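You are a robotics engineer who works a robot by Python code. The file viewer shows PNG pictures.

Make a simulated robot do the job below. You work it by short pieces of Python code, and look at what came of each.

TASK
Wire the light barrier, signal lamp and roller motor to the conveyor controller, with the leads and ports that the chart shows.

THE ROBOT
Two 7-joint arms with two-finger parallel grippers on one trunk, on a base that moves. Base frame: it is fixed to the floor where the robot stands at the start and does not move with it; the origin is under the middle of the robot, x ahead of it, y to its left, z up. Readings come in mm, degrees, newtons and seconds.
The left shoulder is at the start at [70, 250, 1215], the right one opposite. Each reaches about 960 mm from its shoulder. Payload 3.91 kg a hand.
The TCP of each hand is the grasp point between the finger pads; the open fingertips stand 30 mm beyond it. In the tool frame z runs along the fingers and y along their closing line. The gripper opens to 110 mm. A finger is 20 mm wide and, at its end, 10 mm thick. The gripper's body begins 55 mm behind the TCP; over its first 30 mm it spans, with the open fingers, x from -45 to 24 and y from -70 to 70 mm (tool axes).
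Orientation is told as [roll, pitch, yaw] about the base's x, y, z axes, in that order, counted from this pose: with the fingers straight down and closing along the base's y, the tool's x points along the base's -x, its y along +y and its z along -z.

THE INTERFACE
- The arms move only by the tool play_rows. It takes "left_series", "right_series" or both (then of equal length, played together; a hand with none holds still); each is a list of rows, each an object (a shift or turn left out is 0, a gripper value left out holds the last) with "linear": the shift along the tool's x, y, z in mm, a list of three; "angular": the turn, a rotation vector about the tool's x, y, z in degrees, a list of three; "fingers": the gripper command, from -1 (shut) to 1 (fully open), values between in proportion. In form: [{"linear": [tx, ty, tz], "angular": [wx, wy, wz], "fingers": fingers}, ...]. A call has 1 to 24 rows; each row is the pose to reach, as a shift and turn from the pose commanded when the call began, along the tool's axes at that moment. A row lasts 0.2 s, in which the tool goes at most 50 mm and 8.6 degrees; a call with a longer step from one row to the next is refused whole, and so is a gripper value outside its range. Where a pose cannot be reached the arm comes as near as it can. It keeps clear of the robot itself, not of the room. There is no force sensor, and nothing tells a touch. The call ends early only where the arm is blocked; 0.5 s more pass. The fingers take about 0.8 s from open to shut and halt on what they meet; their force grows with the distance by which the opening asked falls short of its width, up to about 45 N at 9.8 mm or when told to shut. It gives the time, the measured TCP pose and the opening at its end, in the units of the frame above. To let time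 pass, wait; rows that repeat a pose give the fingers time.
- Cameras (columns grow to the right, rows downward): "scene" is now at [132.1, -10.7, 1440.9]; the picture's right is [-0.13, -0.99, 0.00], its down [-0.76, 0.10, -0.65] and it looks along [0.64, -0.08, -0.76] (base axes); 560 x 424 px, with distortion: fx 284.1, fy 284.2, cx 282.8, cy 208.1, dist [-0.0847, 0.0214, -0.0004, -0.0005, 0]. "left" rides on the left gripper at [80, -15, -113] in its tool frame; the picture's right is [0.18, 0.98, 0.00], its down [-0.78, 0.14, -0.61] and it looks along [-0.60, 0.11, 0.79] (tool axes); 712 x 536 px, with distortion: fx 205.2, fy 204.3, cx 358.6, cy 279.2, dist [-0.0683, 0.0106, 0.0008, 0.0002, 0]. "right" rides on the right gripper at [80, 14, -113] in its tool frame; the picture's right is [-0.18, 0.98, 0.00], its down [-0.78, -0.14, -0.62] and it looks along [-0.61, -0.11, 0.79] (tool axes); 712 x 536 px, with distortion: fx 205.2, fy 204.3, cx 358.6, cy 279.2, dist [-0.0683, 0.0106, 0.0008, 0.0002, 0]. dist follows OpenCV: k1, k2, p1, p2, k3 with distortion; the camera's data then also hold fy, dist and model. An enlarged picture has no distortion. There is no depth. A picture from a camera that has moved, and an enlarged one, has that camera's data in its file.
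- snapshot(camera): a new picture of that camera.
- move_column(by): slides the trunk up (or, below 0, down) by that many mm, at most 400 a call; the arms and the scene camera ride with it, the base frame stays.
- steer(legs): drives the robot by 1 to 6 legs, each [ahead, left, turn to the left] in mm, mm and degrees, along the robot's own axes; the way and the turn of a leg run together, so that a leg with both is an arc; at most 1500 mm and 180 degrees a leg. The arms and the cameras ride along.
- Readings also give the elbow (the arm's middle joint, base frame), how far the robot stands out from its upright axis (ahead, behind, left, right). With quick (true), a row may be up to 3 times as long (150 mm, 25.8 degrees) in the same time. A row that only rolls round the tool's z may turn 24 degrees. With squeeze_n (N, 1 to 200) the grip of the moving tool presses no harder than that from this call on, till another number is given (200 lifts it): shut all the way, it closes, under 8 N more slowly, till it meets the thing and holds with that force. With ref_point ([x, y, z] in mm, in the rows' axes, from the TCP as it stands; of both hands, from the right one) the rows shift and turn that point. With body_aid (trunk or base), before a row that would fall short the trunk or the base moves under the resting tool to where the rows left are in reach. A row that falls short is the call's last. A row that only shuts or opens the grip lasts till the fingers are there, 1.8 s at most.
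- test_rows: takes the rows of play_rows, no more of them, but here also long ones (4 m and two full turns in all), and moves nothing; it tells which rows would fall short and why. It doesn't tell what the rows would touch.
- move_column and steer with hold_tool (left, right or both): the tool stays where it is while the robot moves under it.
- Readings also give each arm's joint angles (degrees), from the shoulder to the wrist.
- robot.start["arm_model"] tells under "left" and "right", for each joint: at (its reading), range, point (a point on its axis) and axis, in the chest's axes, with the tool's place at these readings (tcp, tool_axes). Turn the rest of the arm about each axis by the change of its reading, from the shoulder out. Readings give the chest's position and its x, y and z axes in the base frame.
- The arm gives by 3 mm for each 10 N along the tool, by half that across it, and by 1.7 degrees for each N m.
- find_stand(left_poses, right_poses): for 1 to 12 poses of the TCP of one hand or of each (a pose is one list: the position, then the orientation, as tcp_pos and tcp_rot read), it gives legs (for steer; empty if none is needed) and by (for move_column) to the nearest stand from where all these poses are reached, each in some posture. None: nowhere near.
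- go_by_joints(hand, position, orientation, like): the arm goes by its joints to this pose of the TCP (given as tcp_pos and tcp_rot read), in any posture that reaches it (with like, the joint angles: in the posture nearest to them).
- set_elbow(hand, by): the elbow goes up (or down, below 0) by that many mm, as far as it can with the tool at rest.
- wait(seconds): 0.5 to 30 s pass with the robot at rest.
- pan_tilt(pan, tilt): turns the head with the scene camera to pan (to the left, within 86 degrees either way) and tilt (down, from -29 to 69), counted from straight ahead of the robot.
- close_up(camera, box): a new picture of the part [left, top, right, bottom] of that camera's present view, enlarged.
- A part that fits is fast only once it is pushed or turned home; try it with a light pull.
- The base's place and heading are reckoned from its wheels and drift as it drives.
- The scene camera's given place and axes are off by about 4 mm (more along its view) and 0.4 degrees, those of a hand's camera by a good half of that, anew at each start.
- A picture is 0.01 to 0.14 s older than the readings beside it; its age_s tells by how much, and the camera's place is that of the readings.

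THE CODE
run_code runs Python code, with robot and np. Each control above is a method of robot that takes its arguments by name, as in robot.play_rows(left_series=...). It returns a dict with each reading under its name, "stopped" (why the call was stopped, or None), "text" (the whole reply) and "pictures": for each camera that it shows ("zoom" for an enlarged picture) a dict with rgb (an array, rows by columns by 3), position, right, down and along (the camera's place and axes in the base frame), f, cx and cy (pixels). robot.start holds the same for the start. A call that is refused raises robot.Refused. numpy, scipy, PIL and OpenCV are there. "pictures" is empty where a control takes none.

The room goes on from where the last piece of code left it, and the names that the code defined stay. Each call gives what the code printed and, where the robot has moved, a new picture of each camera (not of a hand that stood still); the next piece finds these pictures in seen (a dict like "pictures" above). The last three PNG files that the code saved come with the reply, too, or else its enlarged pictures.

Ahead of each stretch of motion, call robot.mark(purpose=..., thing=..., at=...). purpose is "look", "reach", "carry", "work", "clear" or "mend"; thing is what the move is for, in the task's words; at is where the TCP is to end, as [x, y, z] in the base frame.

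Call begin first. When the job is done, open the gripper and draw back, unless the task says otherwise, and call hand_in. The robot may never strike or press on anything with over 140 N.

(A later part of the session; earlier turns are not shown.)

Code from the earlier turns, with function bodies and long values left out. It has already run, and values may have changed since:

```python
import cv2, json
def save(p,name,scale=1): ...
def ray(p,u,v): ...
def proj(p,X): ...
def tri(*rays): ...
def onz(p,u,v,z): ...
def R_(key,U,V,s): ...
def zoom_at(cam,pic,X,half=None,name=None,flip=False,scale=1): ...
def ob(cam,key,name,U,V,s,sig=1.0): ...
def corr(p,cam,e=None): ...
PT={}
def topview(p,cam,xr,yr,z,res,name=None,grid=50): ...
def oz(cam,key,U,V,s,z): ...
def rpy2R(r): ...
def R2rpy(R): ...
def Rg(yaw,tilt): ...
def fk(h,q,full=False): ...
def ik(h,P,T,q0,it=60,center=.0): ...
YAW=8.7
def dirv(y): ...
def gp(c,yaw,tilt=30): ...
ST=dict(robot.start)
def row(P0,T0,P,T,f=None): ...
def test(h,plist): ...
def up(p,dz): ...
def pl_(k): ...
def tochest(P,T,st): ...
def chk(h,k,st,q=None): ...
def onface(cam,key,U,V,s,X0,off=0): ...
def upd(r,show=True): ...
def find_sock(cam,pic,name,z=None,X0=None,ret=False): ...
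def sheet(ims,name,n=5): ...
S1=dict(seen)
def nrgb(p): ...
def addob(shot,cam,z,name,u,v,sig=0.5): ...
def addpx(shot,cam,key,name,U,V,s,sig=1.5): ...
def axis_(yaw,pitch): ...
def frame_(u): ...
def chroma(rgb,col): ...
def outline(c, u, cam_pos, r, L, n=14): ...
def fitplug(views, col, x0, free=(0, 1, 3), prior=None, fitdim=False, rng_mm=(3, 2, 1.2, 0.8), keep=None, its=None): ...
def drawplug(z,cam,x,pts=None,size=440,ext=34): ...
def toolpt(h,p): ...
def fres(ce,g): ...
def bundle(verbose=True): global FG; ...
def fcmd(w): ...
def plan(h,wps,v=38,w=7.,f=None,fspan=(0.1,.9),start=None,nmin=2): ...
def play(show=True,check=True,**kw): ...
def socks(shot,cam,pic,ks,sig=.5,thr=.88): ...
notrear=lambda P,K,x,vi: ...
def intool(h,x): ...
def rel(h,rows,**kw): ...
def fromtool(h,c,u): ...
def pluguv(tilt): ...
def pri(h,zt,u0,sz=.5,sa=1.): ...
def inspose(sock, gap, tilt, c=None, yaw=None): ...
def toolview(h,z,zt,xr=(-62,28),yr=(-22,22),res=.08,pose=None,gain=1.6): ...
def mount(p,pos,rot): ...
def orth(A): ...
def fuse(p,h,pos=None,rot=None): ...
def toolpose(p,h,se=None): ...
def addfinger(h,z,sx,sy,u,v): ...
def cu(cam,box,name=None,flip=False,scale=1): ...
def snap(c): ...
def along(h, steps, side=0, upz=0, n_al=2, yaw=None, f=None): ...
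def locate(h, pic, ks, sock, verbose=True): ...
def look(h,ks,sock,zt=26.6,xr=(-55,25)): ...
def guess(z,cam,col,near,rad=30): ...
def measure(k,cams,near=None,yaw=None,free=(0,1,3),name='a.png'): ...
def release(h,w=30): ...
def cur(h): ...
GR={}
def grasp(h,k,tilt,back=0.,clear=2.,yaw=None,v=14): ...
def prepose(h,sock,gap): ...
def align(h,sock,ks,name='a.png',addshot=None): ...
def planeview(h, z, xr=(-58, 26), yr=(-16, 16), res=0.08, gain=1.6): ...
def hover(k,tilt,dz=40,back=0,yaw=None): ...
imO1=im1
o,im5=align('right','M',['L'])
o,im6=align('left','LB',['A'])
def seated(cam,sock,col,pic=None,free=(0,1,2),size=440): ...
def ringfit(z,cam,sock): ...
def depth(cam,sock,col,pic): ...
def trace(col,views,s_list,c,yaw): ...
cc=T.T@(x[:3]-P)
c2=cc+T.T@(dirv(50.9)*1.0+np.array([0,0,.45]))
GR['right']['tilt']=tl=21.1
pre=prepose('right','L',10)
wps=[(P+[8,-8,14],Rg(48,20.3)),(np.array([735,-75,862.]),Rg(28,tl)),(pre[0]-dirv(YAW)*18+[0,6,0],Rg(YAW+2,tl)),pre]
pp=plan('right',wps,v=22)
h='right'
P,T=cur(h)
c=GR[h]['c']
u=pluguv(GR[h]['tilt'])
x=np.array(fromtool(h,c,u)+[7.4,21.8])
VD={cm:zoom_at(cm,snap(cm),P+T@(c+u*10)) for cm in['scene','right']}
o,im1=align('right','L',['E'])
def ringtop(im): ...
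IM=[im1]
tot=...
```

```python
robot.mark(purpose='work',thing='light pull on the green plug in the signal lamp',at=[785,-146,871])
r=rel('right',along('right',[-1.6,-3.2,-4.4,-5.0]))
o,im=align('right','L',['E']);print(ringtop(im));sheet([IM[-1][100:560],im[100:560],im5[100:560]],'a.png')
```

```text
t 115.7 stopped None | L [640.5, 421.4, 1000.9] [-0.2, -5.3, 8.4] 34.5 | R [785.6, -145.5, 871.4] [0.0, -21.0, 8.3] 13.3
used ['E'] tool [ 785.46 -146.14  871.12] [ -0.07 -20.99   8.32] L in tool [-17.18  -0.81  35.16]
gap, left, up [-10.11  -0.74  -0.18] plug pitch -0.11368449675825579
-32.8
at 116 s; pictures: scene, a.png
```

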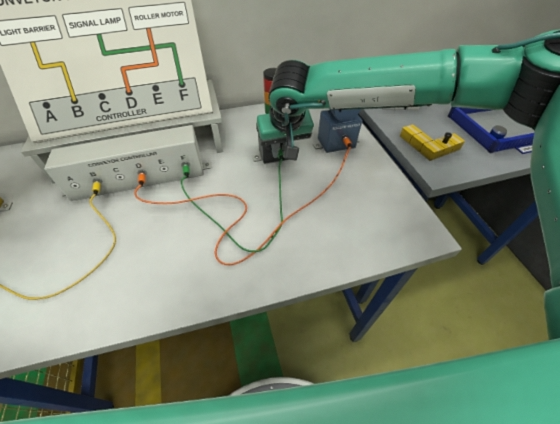

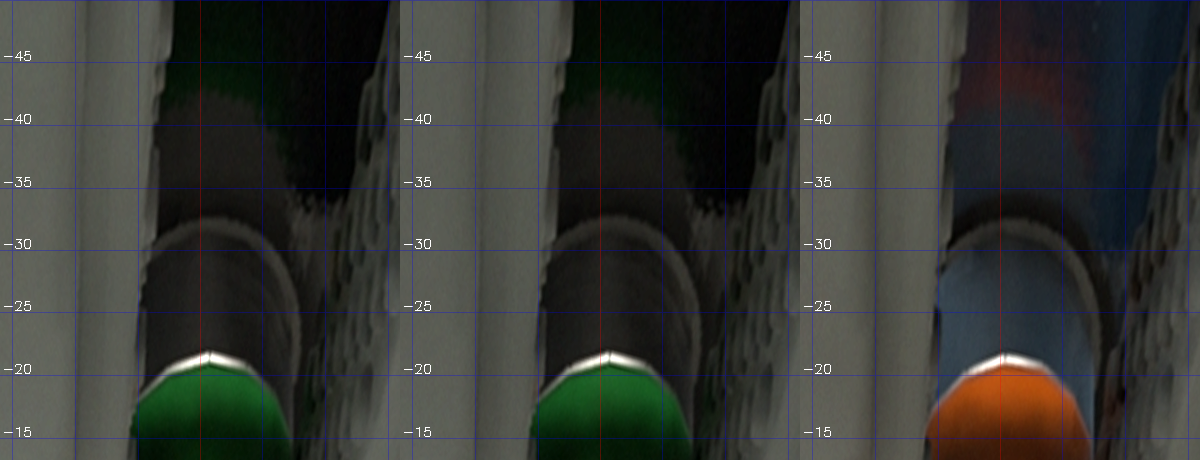

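```python
r=rel('right',along('right',[-.9]))
o,im=align('right','L',['E']);print(ringtop(im))
if ringtop(im)>-33.15:
    robot.mark(purpose='clear',thing='green plug in the signal lamp',at=[700,-330,1010])
    release('right',34)
    P,T=cur('right')
    r=play(right=plan('right',[(P+[-15,-2,28],T),(np.array([690,-330,1010.]),Rg(YAW,6))],v=36))
    sp=snap('scene');pr_=snap('right');ims=[]
    for cam,p,k,c in[('right',pr_,'L','g'),('right',pr_,'M','o'),('scene',sp,'L','g'),('scene',sp,'M','o')]:
        try: ims.append(depth(cam,k,c,p))
        except Exception as ex: print(k,ex)
    sheet(ims,'b.png',4)
```

```text
t 116.0 stopped None | L [640.5, 421.4, 1001.0] [-0.2, -5.3, 8.4] 34.5 | R [785.6, -145.5, 871.3] [0.0, -20.9, 8.2] 13.3
used ['E'] tool [ 785.29 -146.09  871.02] [ -0.05 -20.99   8.27] L in tool [-17.36  -0.88  35.13]
gap, left, up [-9.96 -0.8  -0.09] plug pitch -0.10704593061411252
-32.8
t 116.8 stopped None | L [640.3, 421.3, 1001.1] [-0.2, -5.3, 8.4] 34.5 | R [784.5, -147.3, 870.6] [0.4, -21.1, 8.8] 34.2
t 119.4 stopped None | L [640.4, 421.2, 1001.0] [-0.2, -5.3, 8.4] 34.5 | R [689.5, -329.7, 1010.7] [0.1, -6.3, 8.6] 34.2
right L ring shift [0.   0.   0.76] out by 0.53 side 0.12 yaw 8.5 pitch 0.0 view: back/up 0.91 side/up -0.57 0.05 [42]
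right M ring shift [-0.11  0.75  0.22] out by 0.24 side 0.15 yaw 8.5 pitch 0.0 view: back/up 0.90 side/up 0.10 0.05 [42]
scene L ring shift [-0.02  0.16  0.68] out by 1.08 side 0.15 yaw 8.5 pitch -0.0 view: back/up 1.24 side/up 0.33 0.06 [42]
scene M ring shift [-0.05  0.3   0.3 ] out by 0.46 side 0.19 yaw 8.1 pitch 0.0 view: back/up 1.24 side/up 0.74 0.07 [42]
at 119 s; pictures: scene, right, a.png, b.png
```

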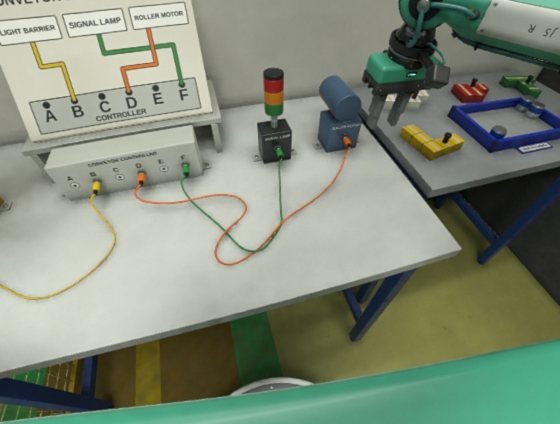

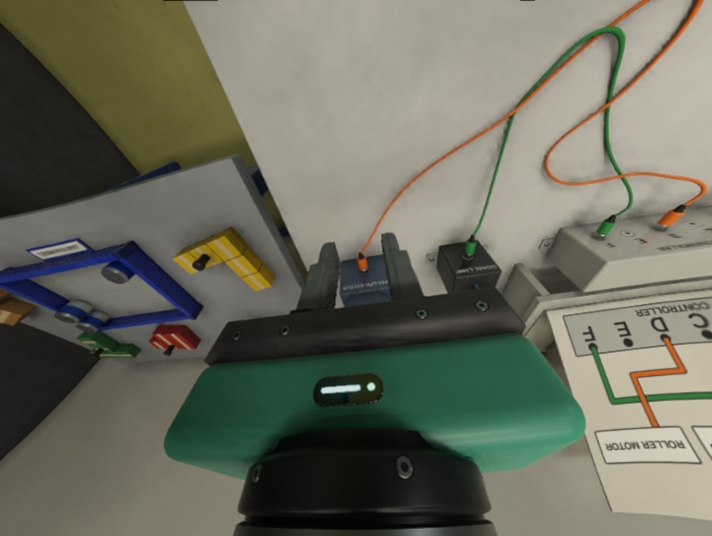

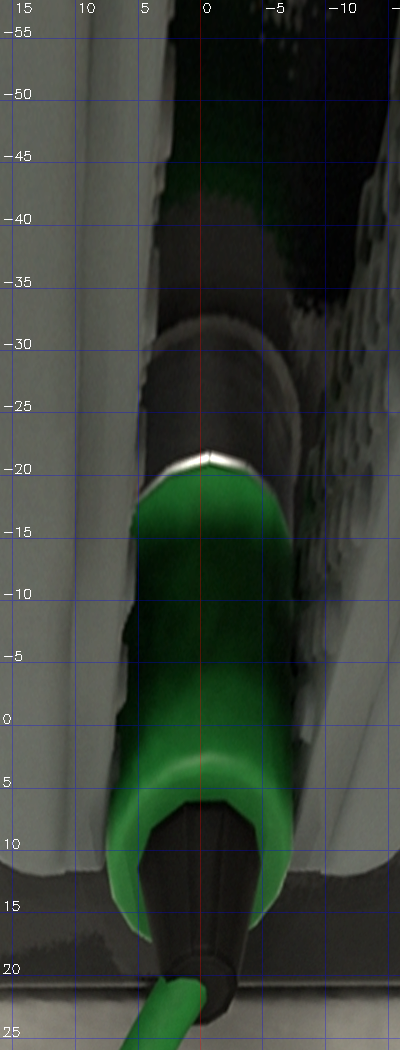

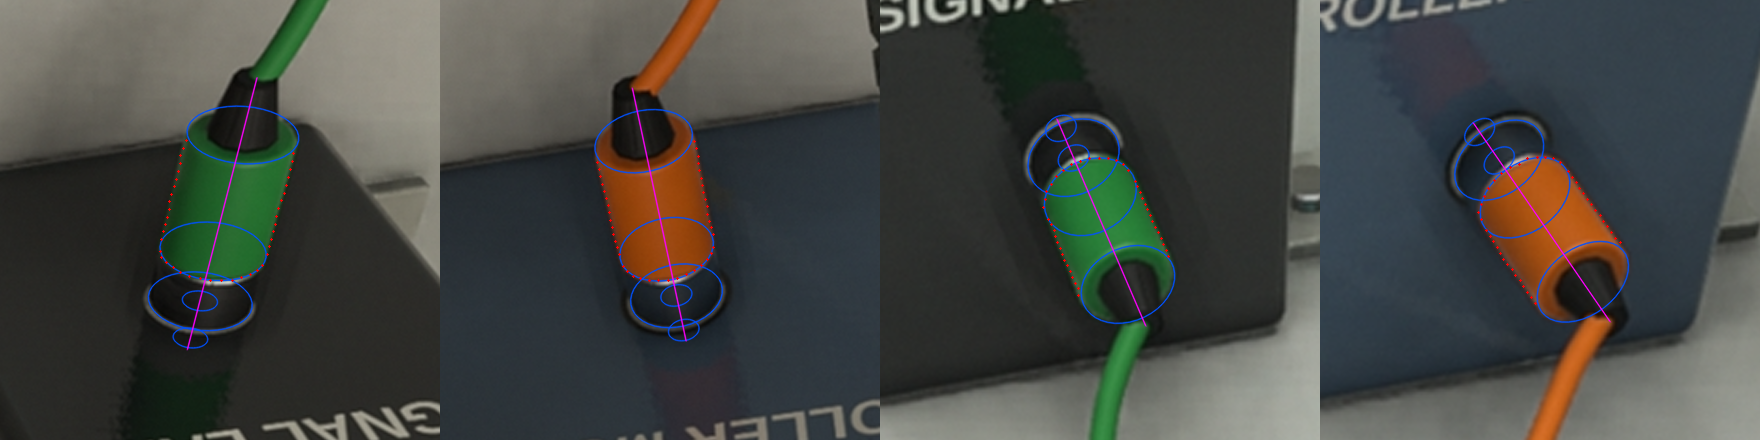

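```python
robot.mark(purpose='mend',thing='press the yellow plug fully into the light barrier',at=[676,555,871])
GR['left']['c']=np.array([-1.,0,26.5]);GR['left']['tilt']=18.
Pg,Tg=inspose('LB',-9.4,18,c=GR['left']['c'],yaw=9.0);print(Pg)
r=play(left=plan('left',[(Pg+[-16,-10,48],Rg(9,16.5)),(Pg+[-4,-.5,12],Tg),(Pg,Tg)],v=28,f=fcmd(28)))
o,imA=align('left','LB',['A']);sheet([im6,imA],'a.png')
```

```text
[675.85 554.6  869.68]
t 121.9 stopped None | L [675.8, 553.8, 869.5] [-0.1, -18.0, 9.1] 27.4 | R [689.8, -329.5, 1010.5] [0.2, -5.9, 8.6] 34.2
used ['A'] tool [675.43 553.95 869.36] [ -0.1  -17.97   9.05] LB in tool [-22.25   0.5   33.05]
gap, left, up [-8.87  0.45  0.35] plug pitch -0.030584618732766737
at 122 s; pictures: scene, left, a.png
```

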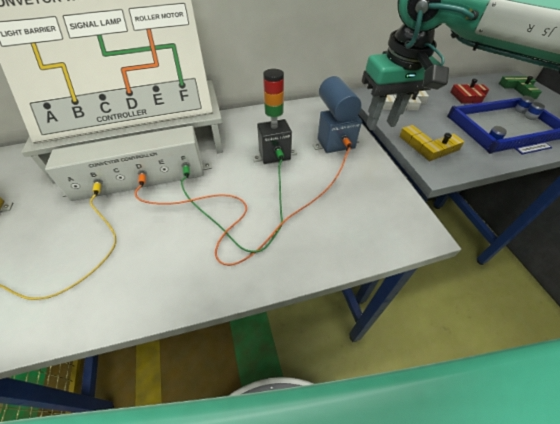

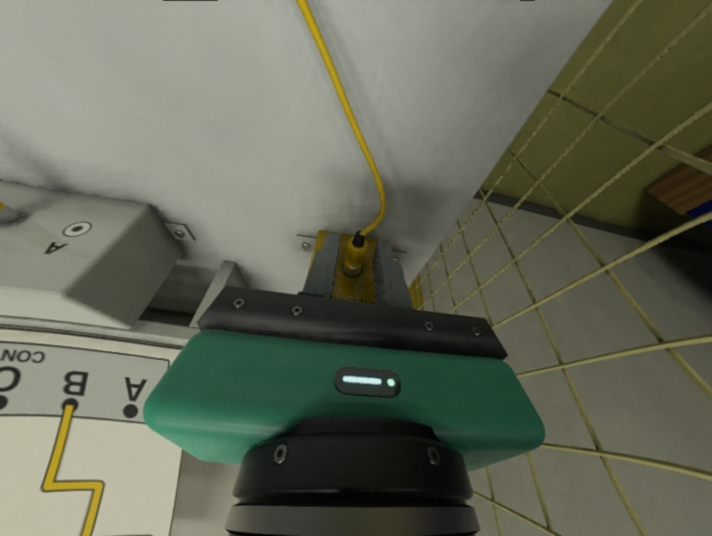

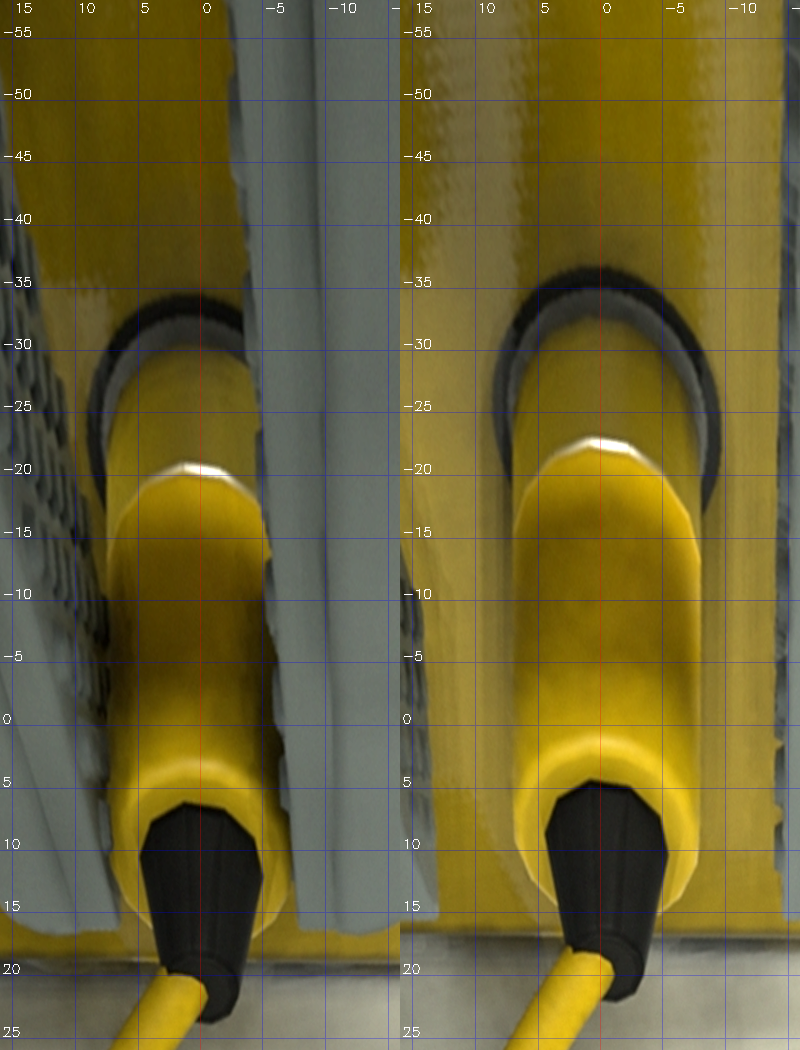

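```python
def band(im):
    # distance from the collar's bright edge to the top of the port ring, mm
    g=cv2.cvtColor(im,cv2.COLOR_RGB2GRAY).astype(float)[:,185:205].mean(1);b=im[:,185:205,2].astype(float).mean(1)
    e=400+b[400:520].argmax();gs=np.convolve(g,np.ones(9)/9,'same');k=230+gs[230:360].argmin();return (e-k)*.08
print('before',band(im6),band(imA))
r=rel('left',[{'linear':[0,-.5,0],'fingers':-1}])
o,i0=align('left','LB',['A']);print('band',band(i0));IM=[i0]
for st in[[2,3.8,5.2],[.8,1.5]]:
    r=rel('left',along('left',st));o,im=align('left','LB',['A']);IM.append(im);print('band',band(im))
sheet([i[150:600] for i in [im6]+IM],'a.png',4)
```

```text
before 12.8 12.88
t 122.5 stopped None | L [675.5, 554.7, 870.3] [-0.1, -18.0, 9.3] 13.7 | R [689.8, -329.5, 1010.5] [0.2, -5.9, 8.6] 34.2
used ['A'] tool [674.97 554.6  869.97] [ -0.07 -17.9    9.13] LB in tool [-22.44  -0.28  33.7 ]
gap, left, up [-8.49 -0.34 -0.21] plug pitch -0.10447867581203064
band 13.200000000000001
t 123.4 stopped None | L [676.8, 555.0, 869.5] [-0.1, -17.4, 9.2] 13.7 | R [689.3, -329.4, 1010.7] [0.2, -5.9, 8.6] 34.2
used ['A'] tool [676.48 554.44 869.63] [ -0.14 -17.42   9.17] LB in tool [-21.42   0.14  32.76]
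gap, left, up [-9.74  0.06  0.46] plug pitch -0.5836345741479768
band 12.0
t 123.9 stopped None | L [676.9, 555.0, 869.5] [0.0, -17.4, 9.2] 13.7 | R [689.0, -329.6, 1010.8] [0.2, -5.9, 8.6] 34.2
used ['A'] tool [676.58 554.35 869.76] [ -0.09 -17.36   9.14] LB in tool [-21.33   0.22  32.84]
gap, left, up [-9.8   0.15  0.37] plug pitch -0.6373886947010703
band 11.92
at 124 s; pictures: scene, left, a.png
```

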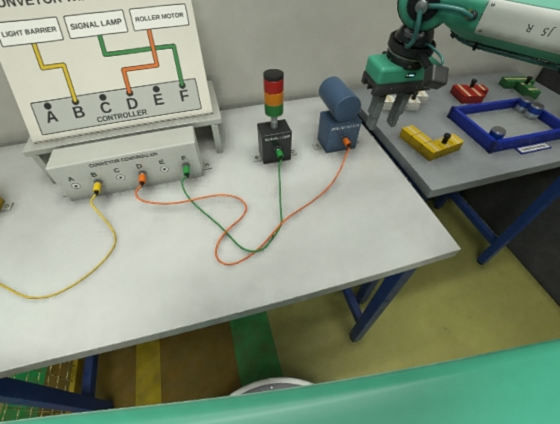

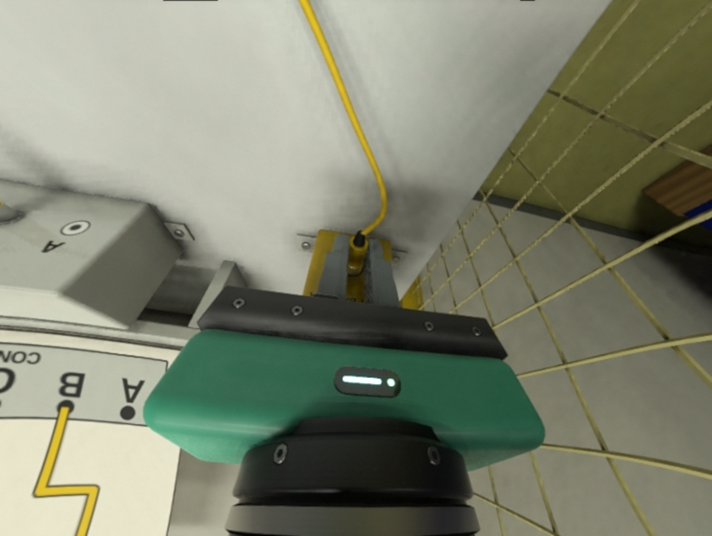

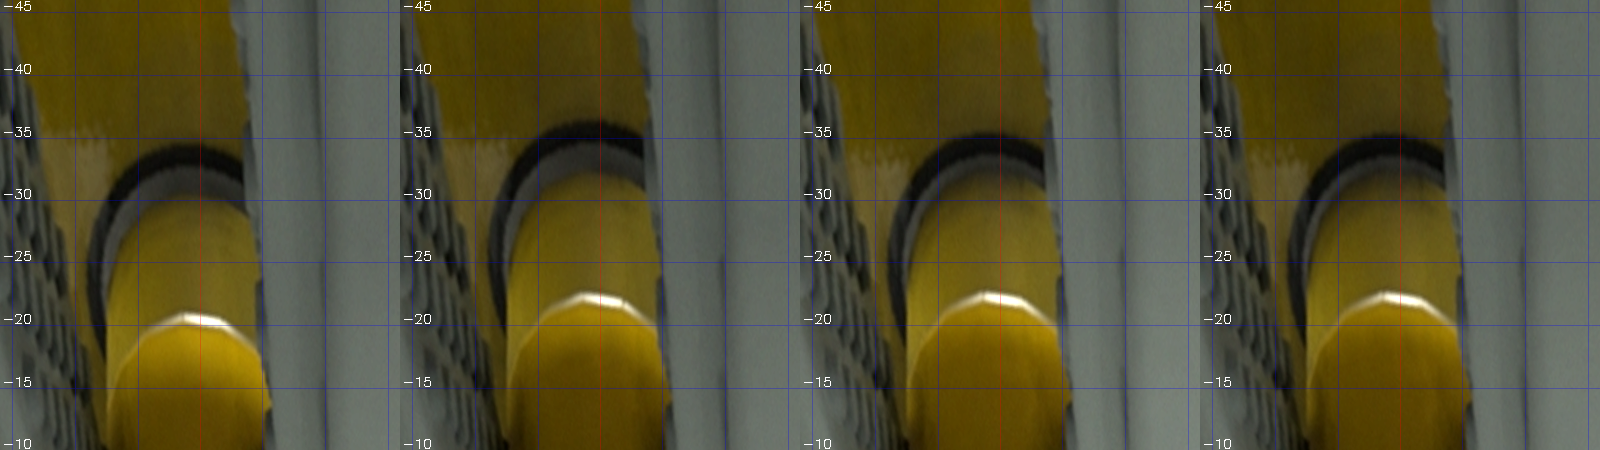

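```python
robot.mark(purpose='work',thing='light pull on the yellow plug in the light barrier',at=[676,555,870])
r=rel('left',along('left',[-2.2,-4.4,-6,-6.7]))
o,im=align('left','LB',['A']);b=band(im);print('band',b);sheet([IM[-1][150:600],im[150:600]],'a.png')
if b<12.3:
    robot.mark(purpose='clear',thing='yellow plug in the light barrier',at=[610,420,1010])
    release('left',34)
    P,T=cur('left')
    r=play(left=plan('left',[(P+[-14,-2,28],T),(np.array([610,420,1010.]),Rg(YAW,5))],v=36,f=fcmd(80),fspan=(.45,1)))
    pl=snap('left');sp=snap('scene');pr_=snap('right')
    ims=[depth('left',k,c,pl) for k,c in[('LB','y'),('B','y'),('D','o'),('F','g')]]
    sheet(ims,'b.png',4)
    cu('scene',[20,40,400,310],'c.png',scale=2)
```

```text
t 124.8 stopped None | L [676.7, 555.0, 869.2] [-0.1, -17.9, 9.1] 13.7 | R [689.1, -329.8, 1010.7] [0.1, -5.8, 8.5] 34.2
used ['A'] tool [676.37 554.51 869.5 ] [ -0.14 -17.88   9.05] LB in tool [-21.28   0.11  32.83]
gap, left, up [-9.85  0.06  0.26] plug pitch -0.11600212289841759
band 12.08
t 125.3 stopped None | L [675.0, 555.3, 869.8] [-0.2, -17.9, 9.2] 34.3 | R [688.6, -329.5, 1011.1] [0.1, -5.9, 8.6] 34.2
t 127.5 stopped None | L [610.4, 418.7, 1008.5] [0.2, -4.8, 8.7] 80.7 | R [688.8, -329.7, 1010.8] [0.2, -5.9, 8.6] 34.2
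left LB ring shift [-0.03  0.22  3.02] out by 0.00 side 0.00 yaw 8.7 pitch 0.0 view: back/up 0.77 side/up -0.51 0.0 [0]
left B ring shift [-0.16  1.03 -0.38] out by 0.20 side 0.22 yaw 8.4 pitch -0.0 view: back/up 0.76 side/up 0.54 0.08 [42]
left D ring shift [-0.12  0.81 -0.52] out by -0.05 side 0.33 yaw 8.4 pitch -0.0 view: back/up 0.76 side/up 0.91 0.05 [42]
left F ring shift [-0.15  0.97 -0.38] out by 0.19 side 0.13 yaw 8.8 pitch -0.0 view: back/up 0.76 side/up 1.27 0.12 [42]
at 128 s; pictures: scene, left, a.png, b.png, c.png
```

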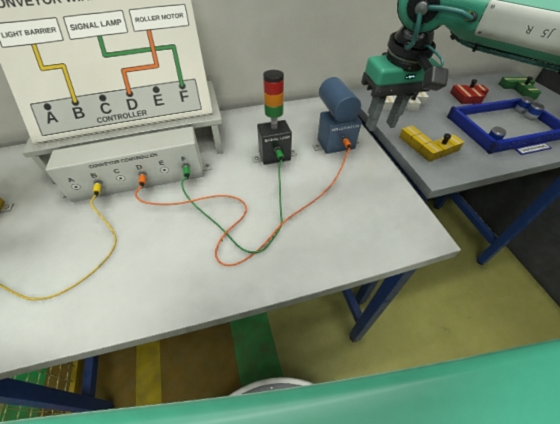

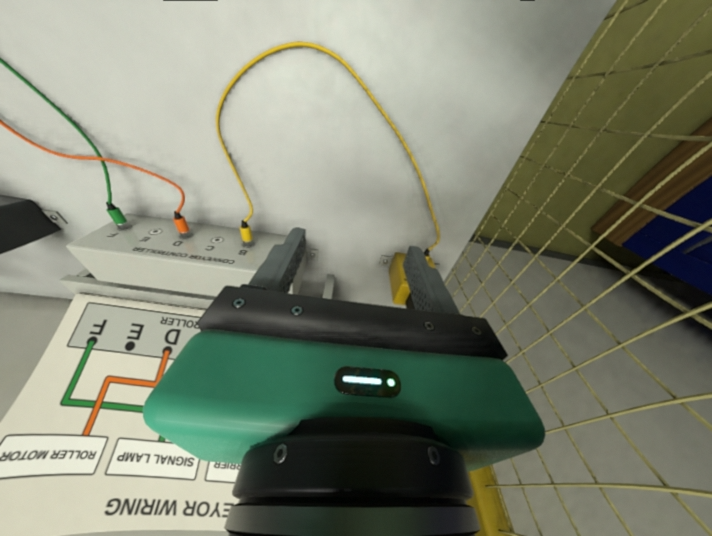

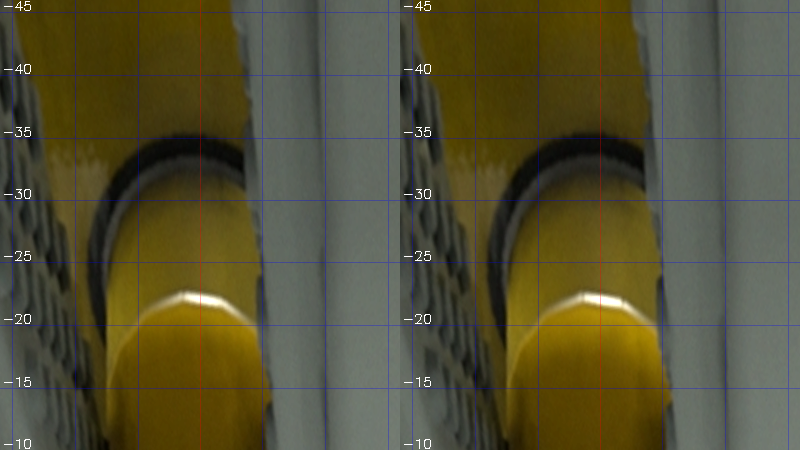

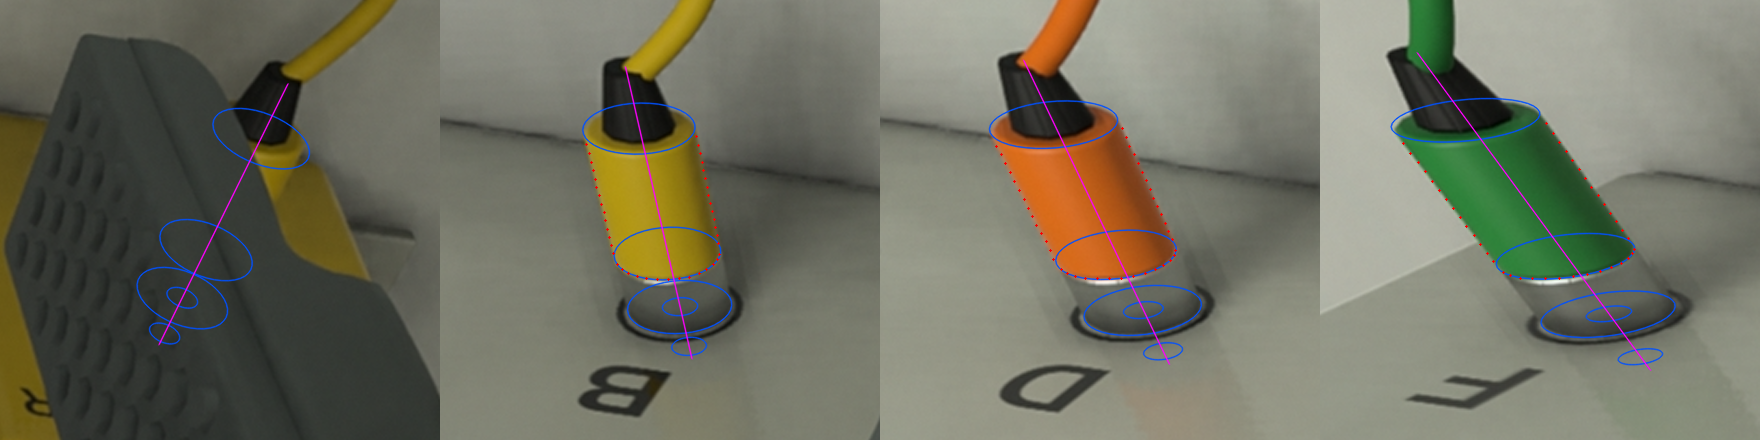

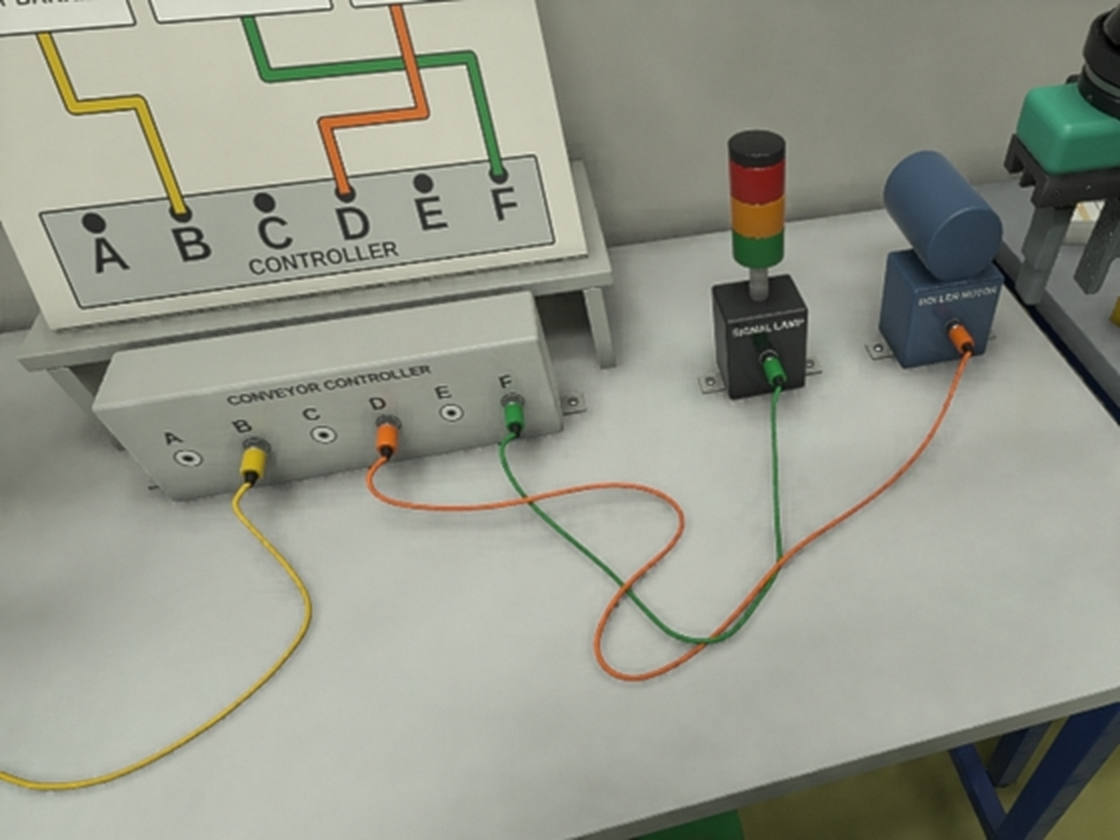

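```python
ims=[]
for k in['LB','B']:
    z=zoom_at('left',pl,PT[k]-dirv(YAW)*25);ims.append(drawplug(z,'left',np.array([*(PT[k]+[-.15,.95,-.4]-dirv(YAW)*20.9),YAW,0,7.4,21.8]),size=600,ext=34))
sheet(ims,'a.png');sheet([S1['scene']['rgb'],sp['rgb']],'b.png')
```

```text
at 128 s; pictures: a.png, b.png
```

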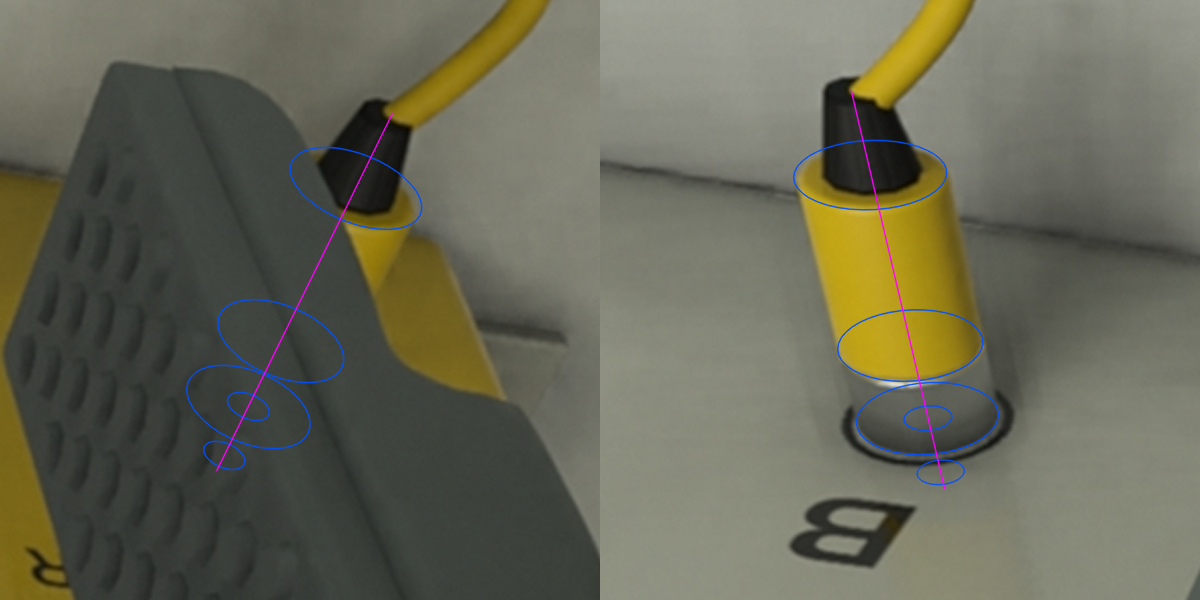

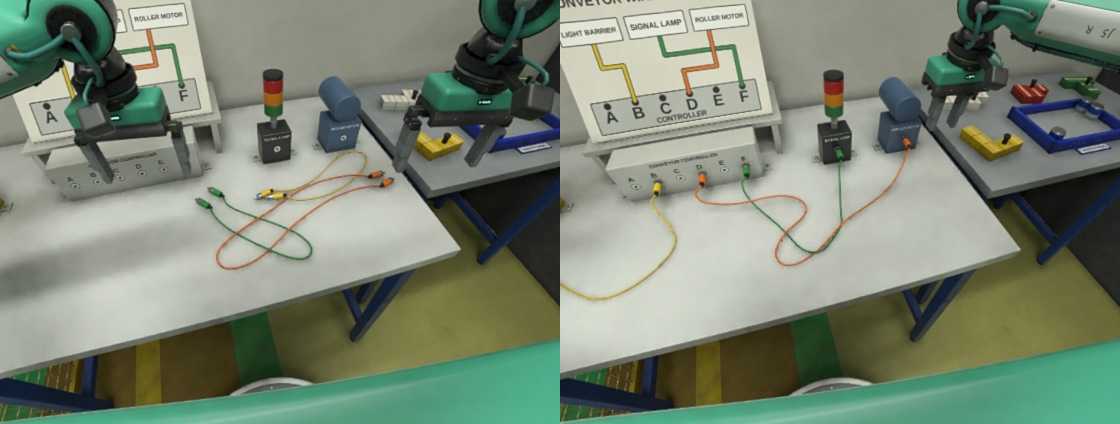

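Request:
hand_in()

```text
Handed in.
```

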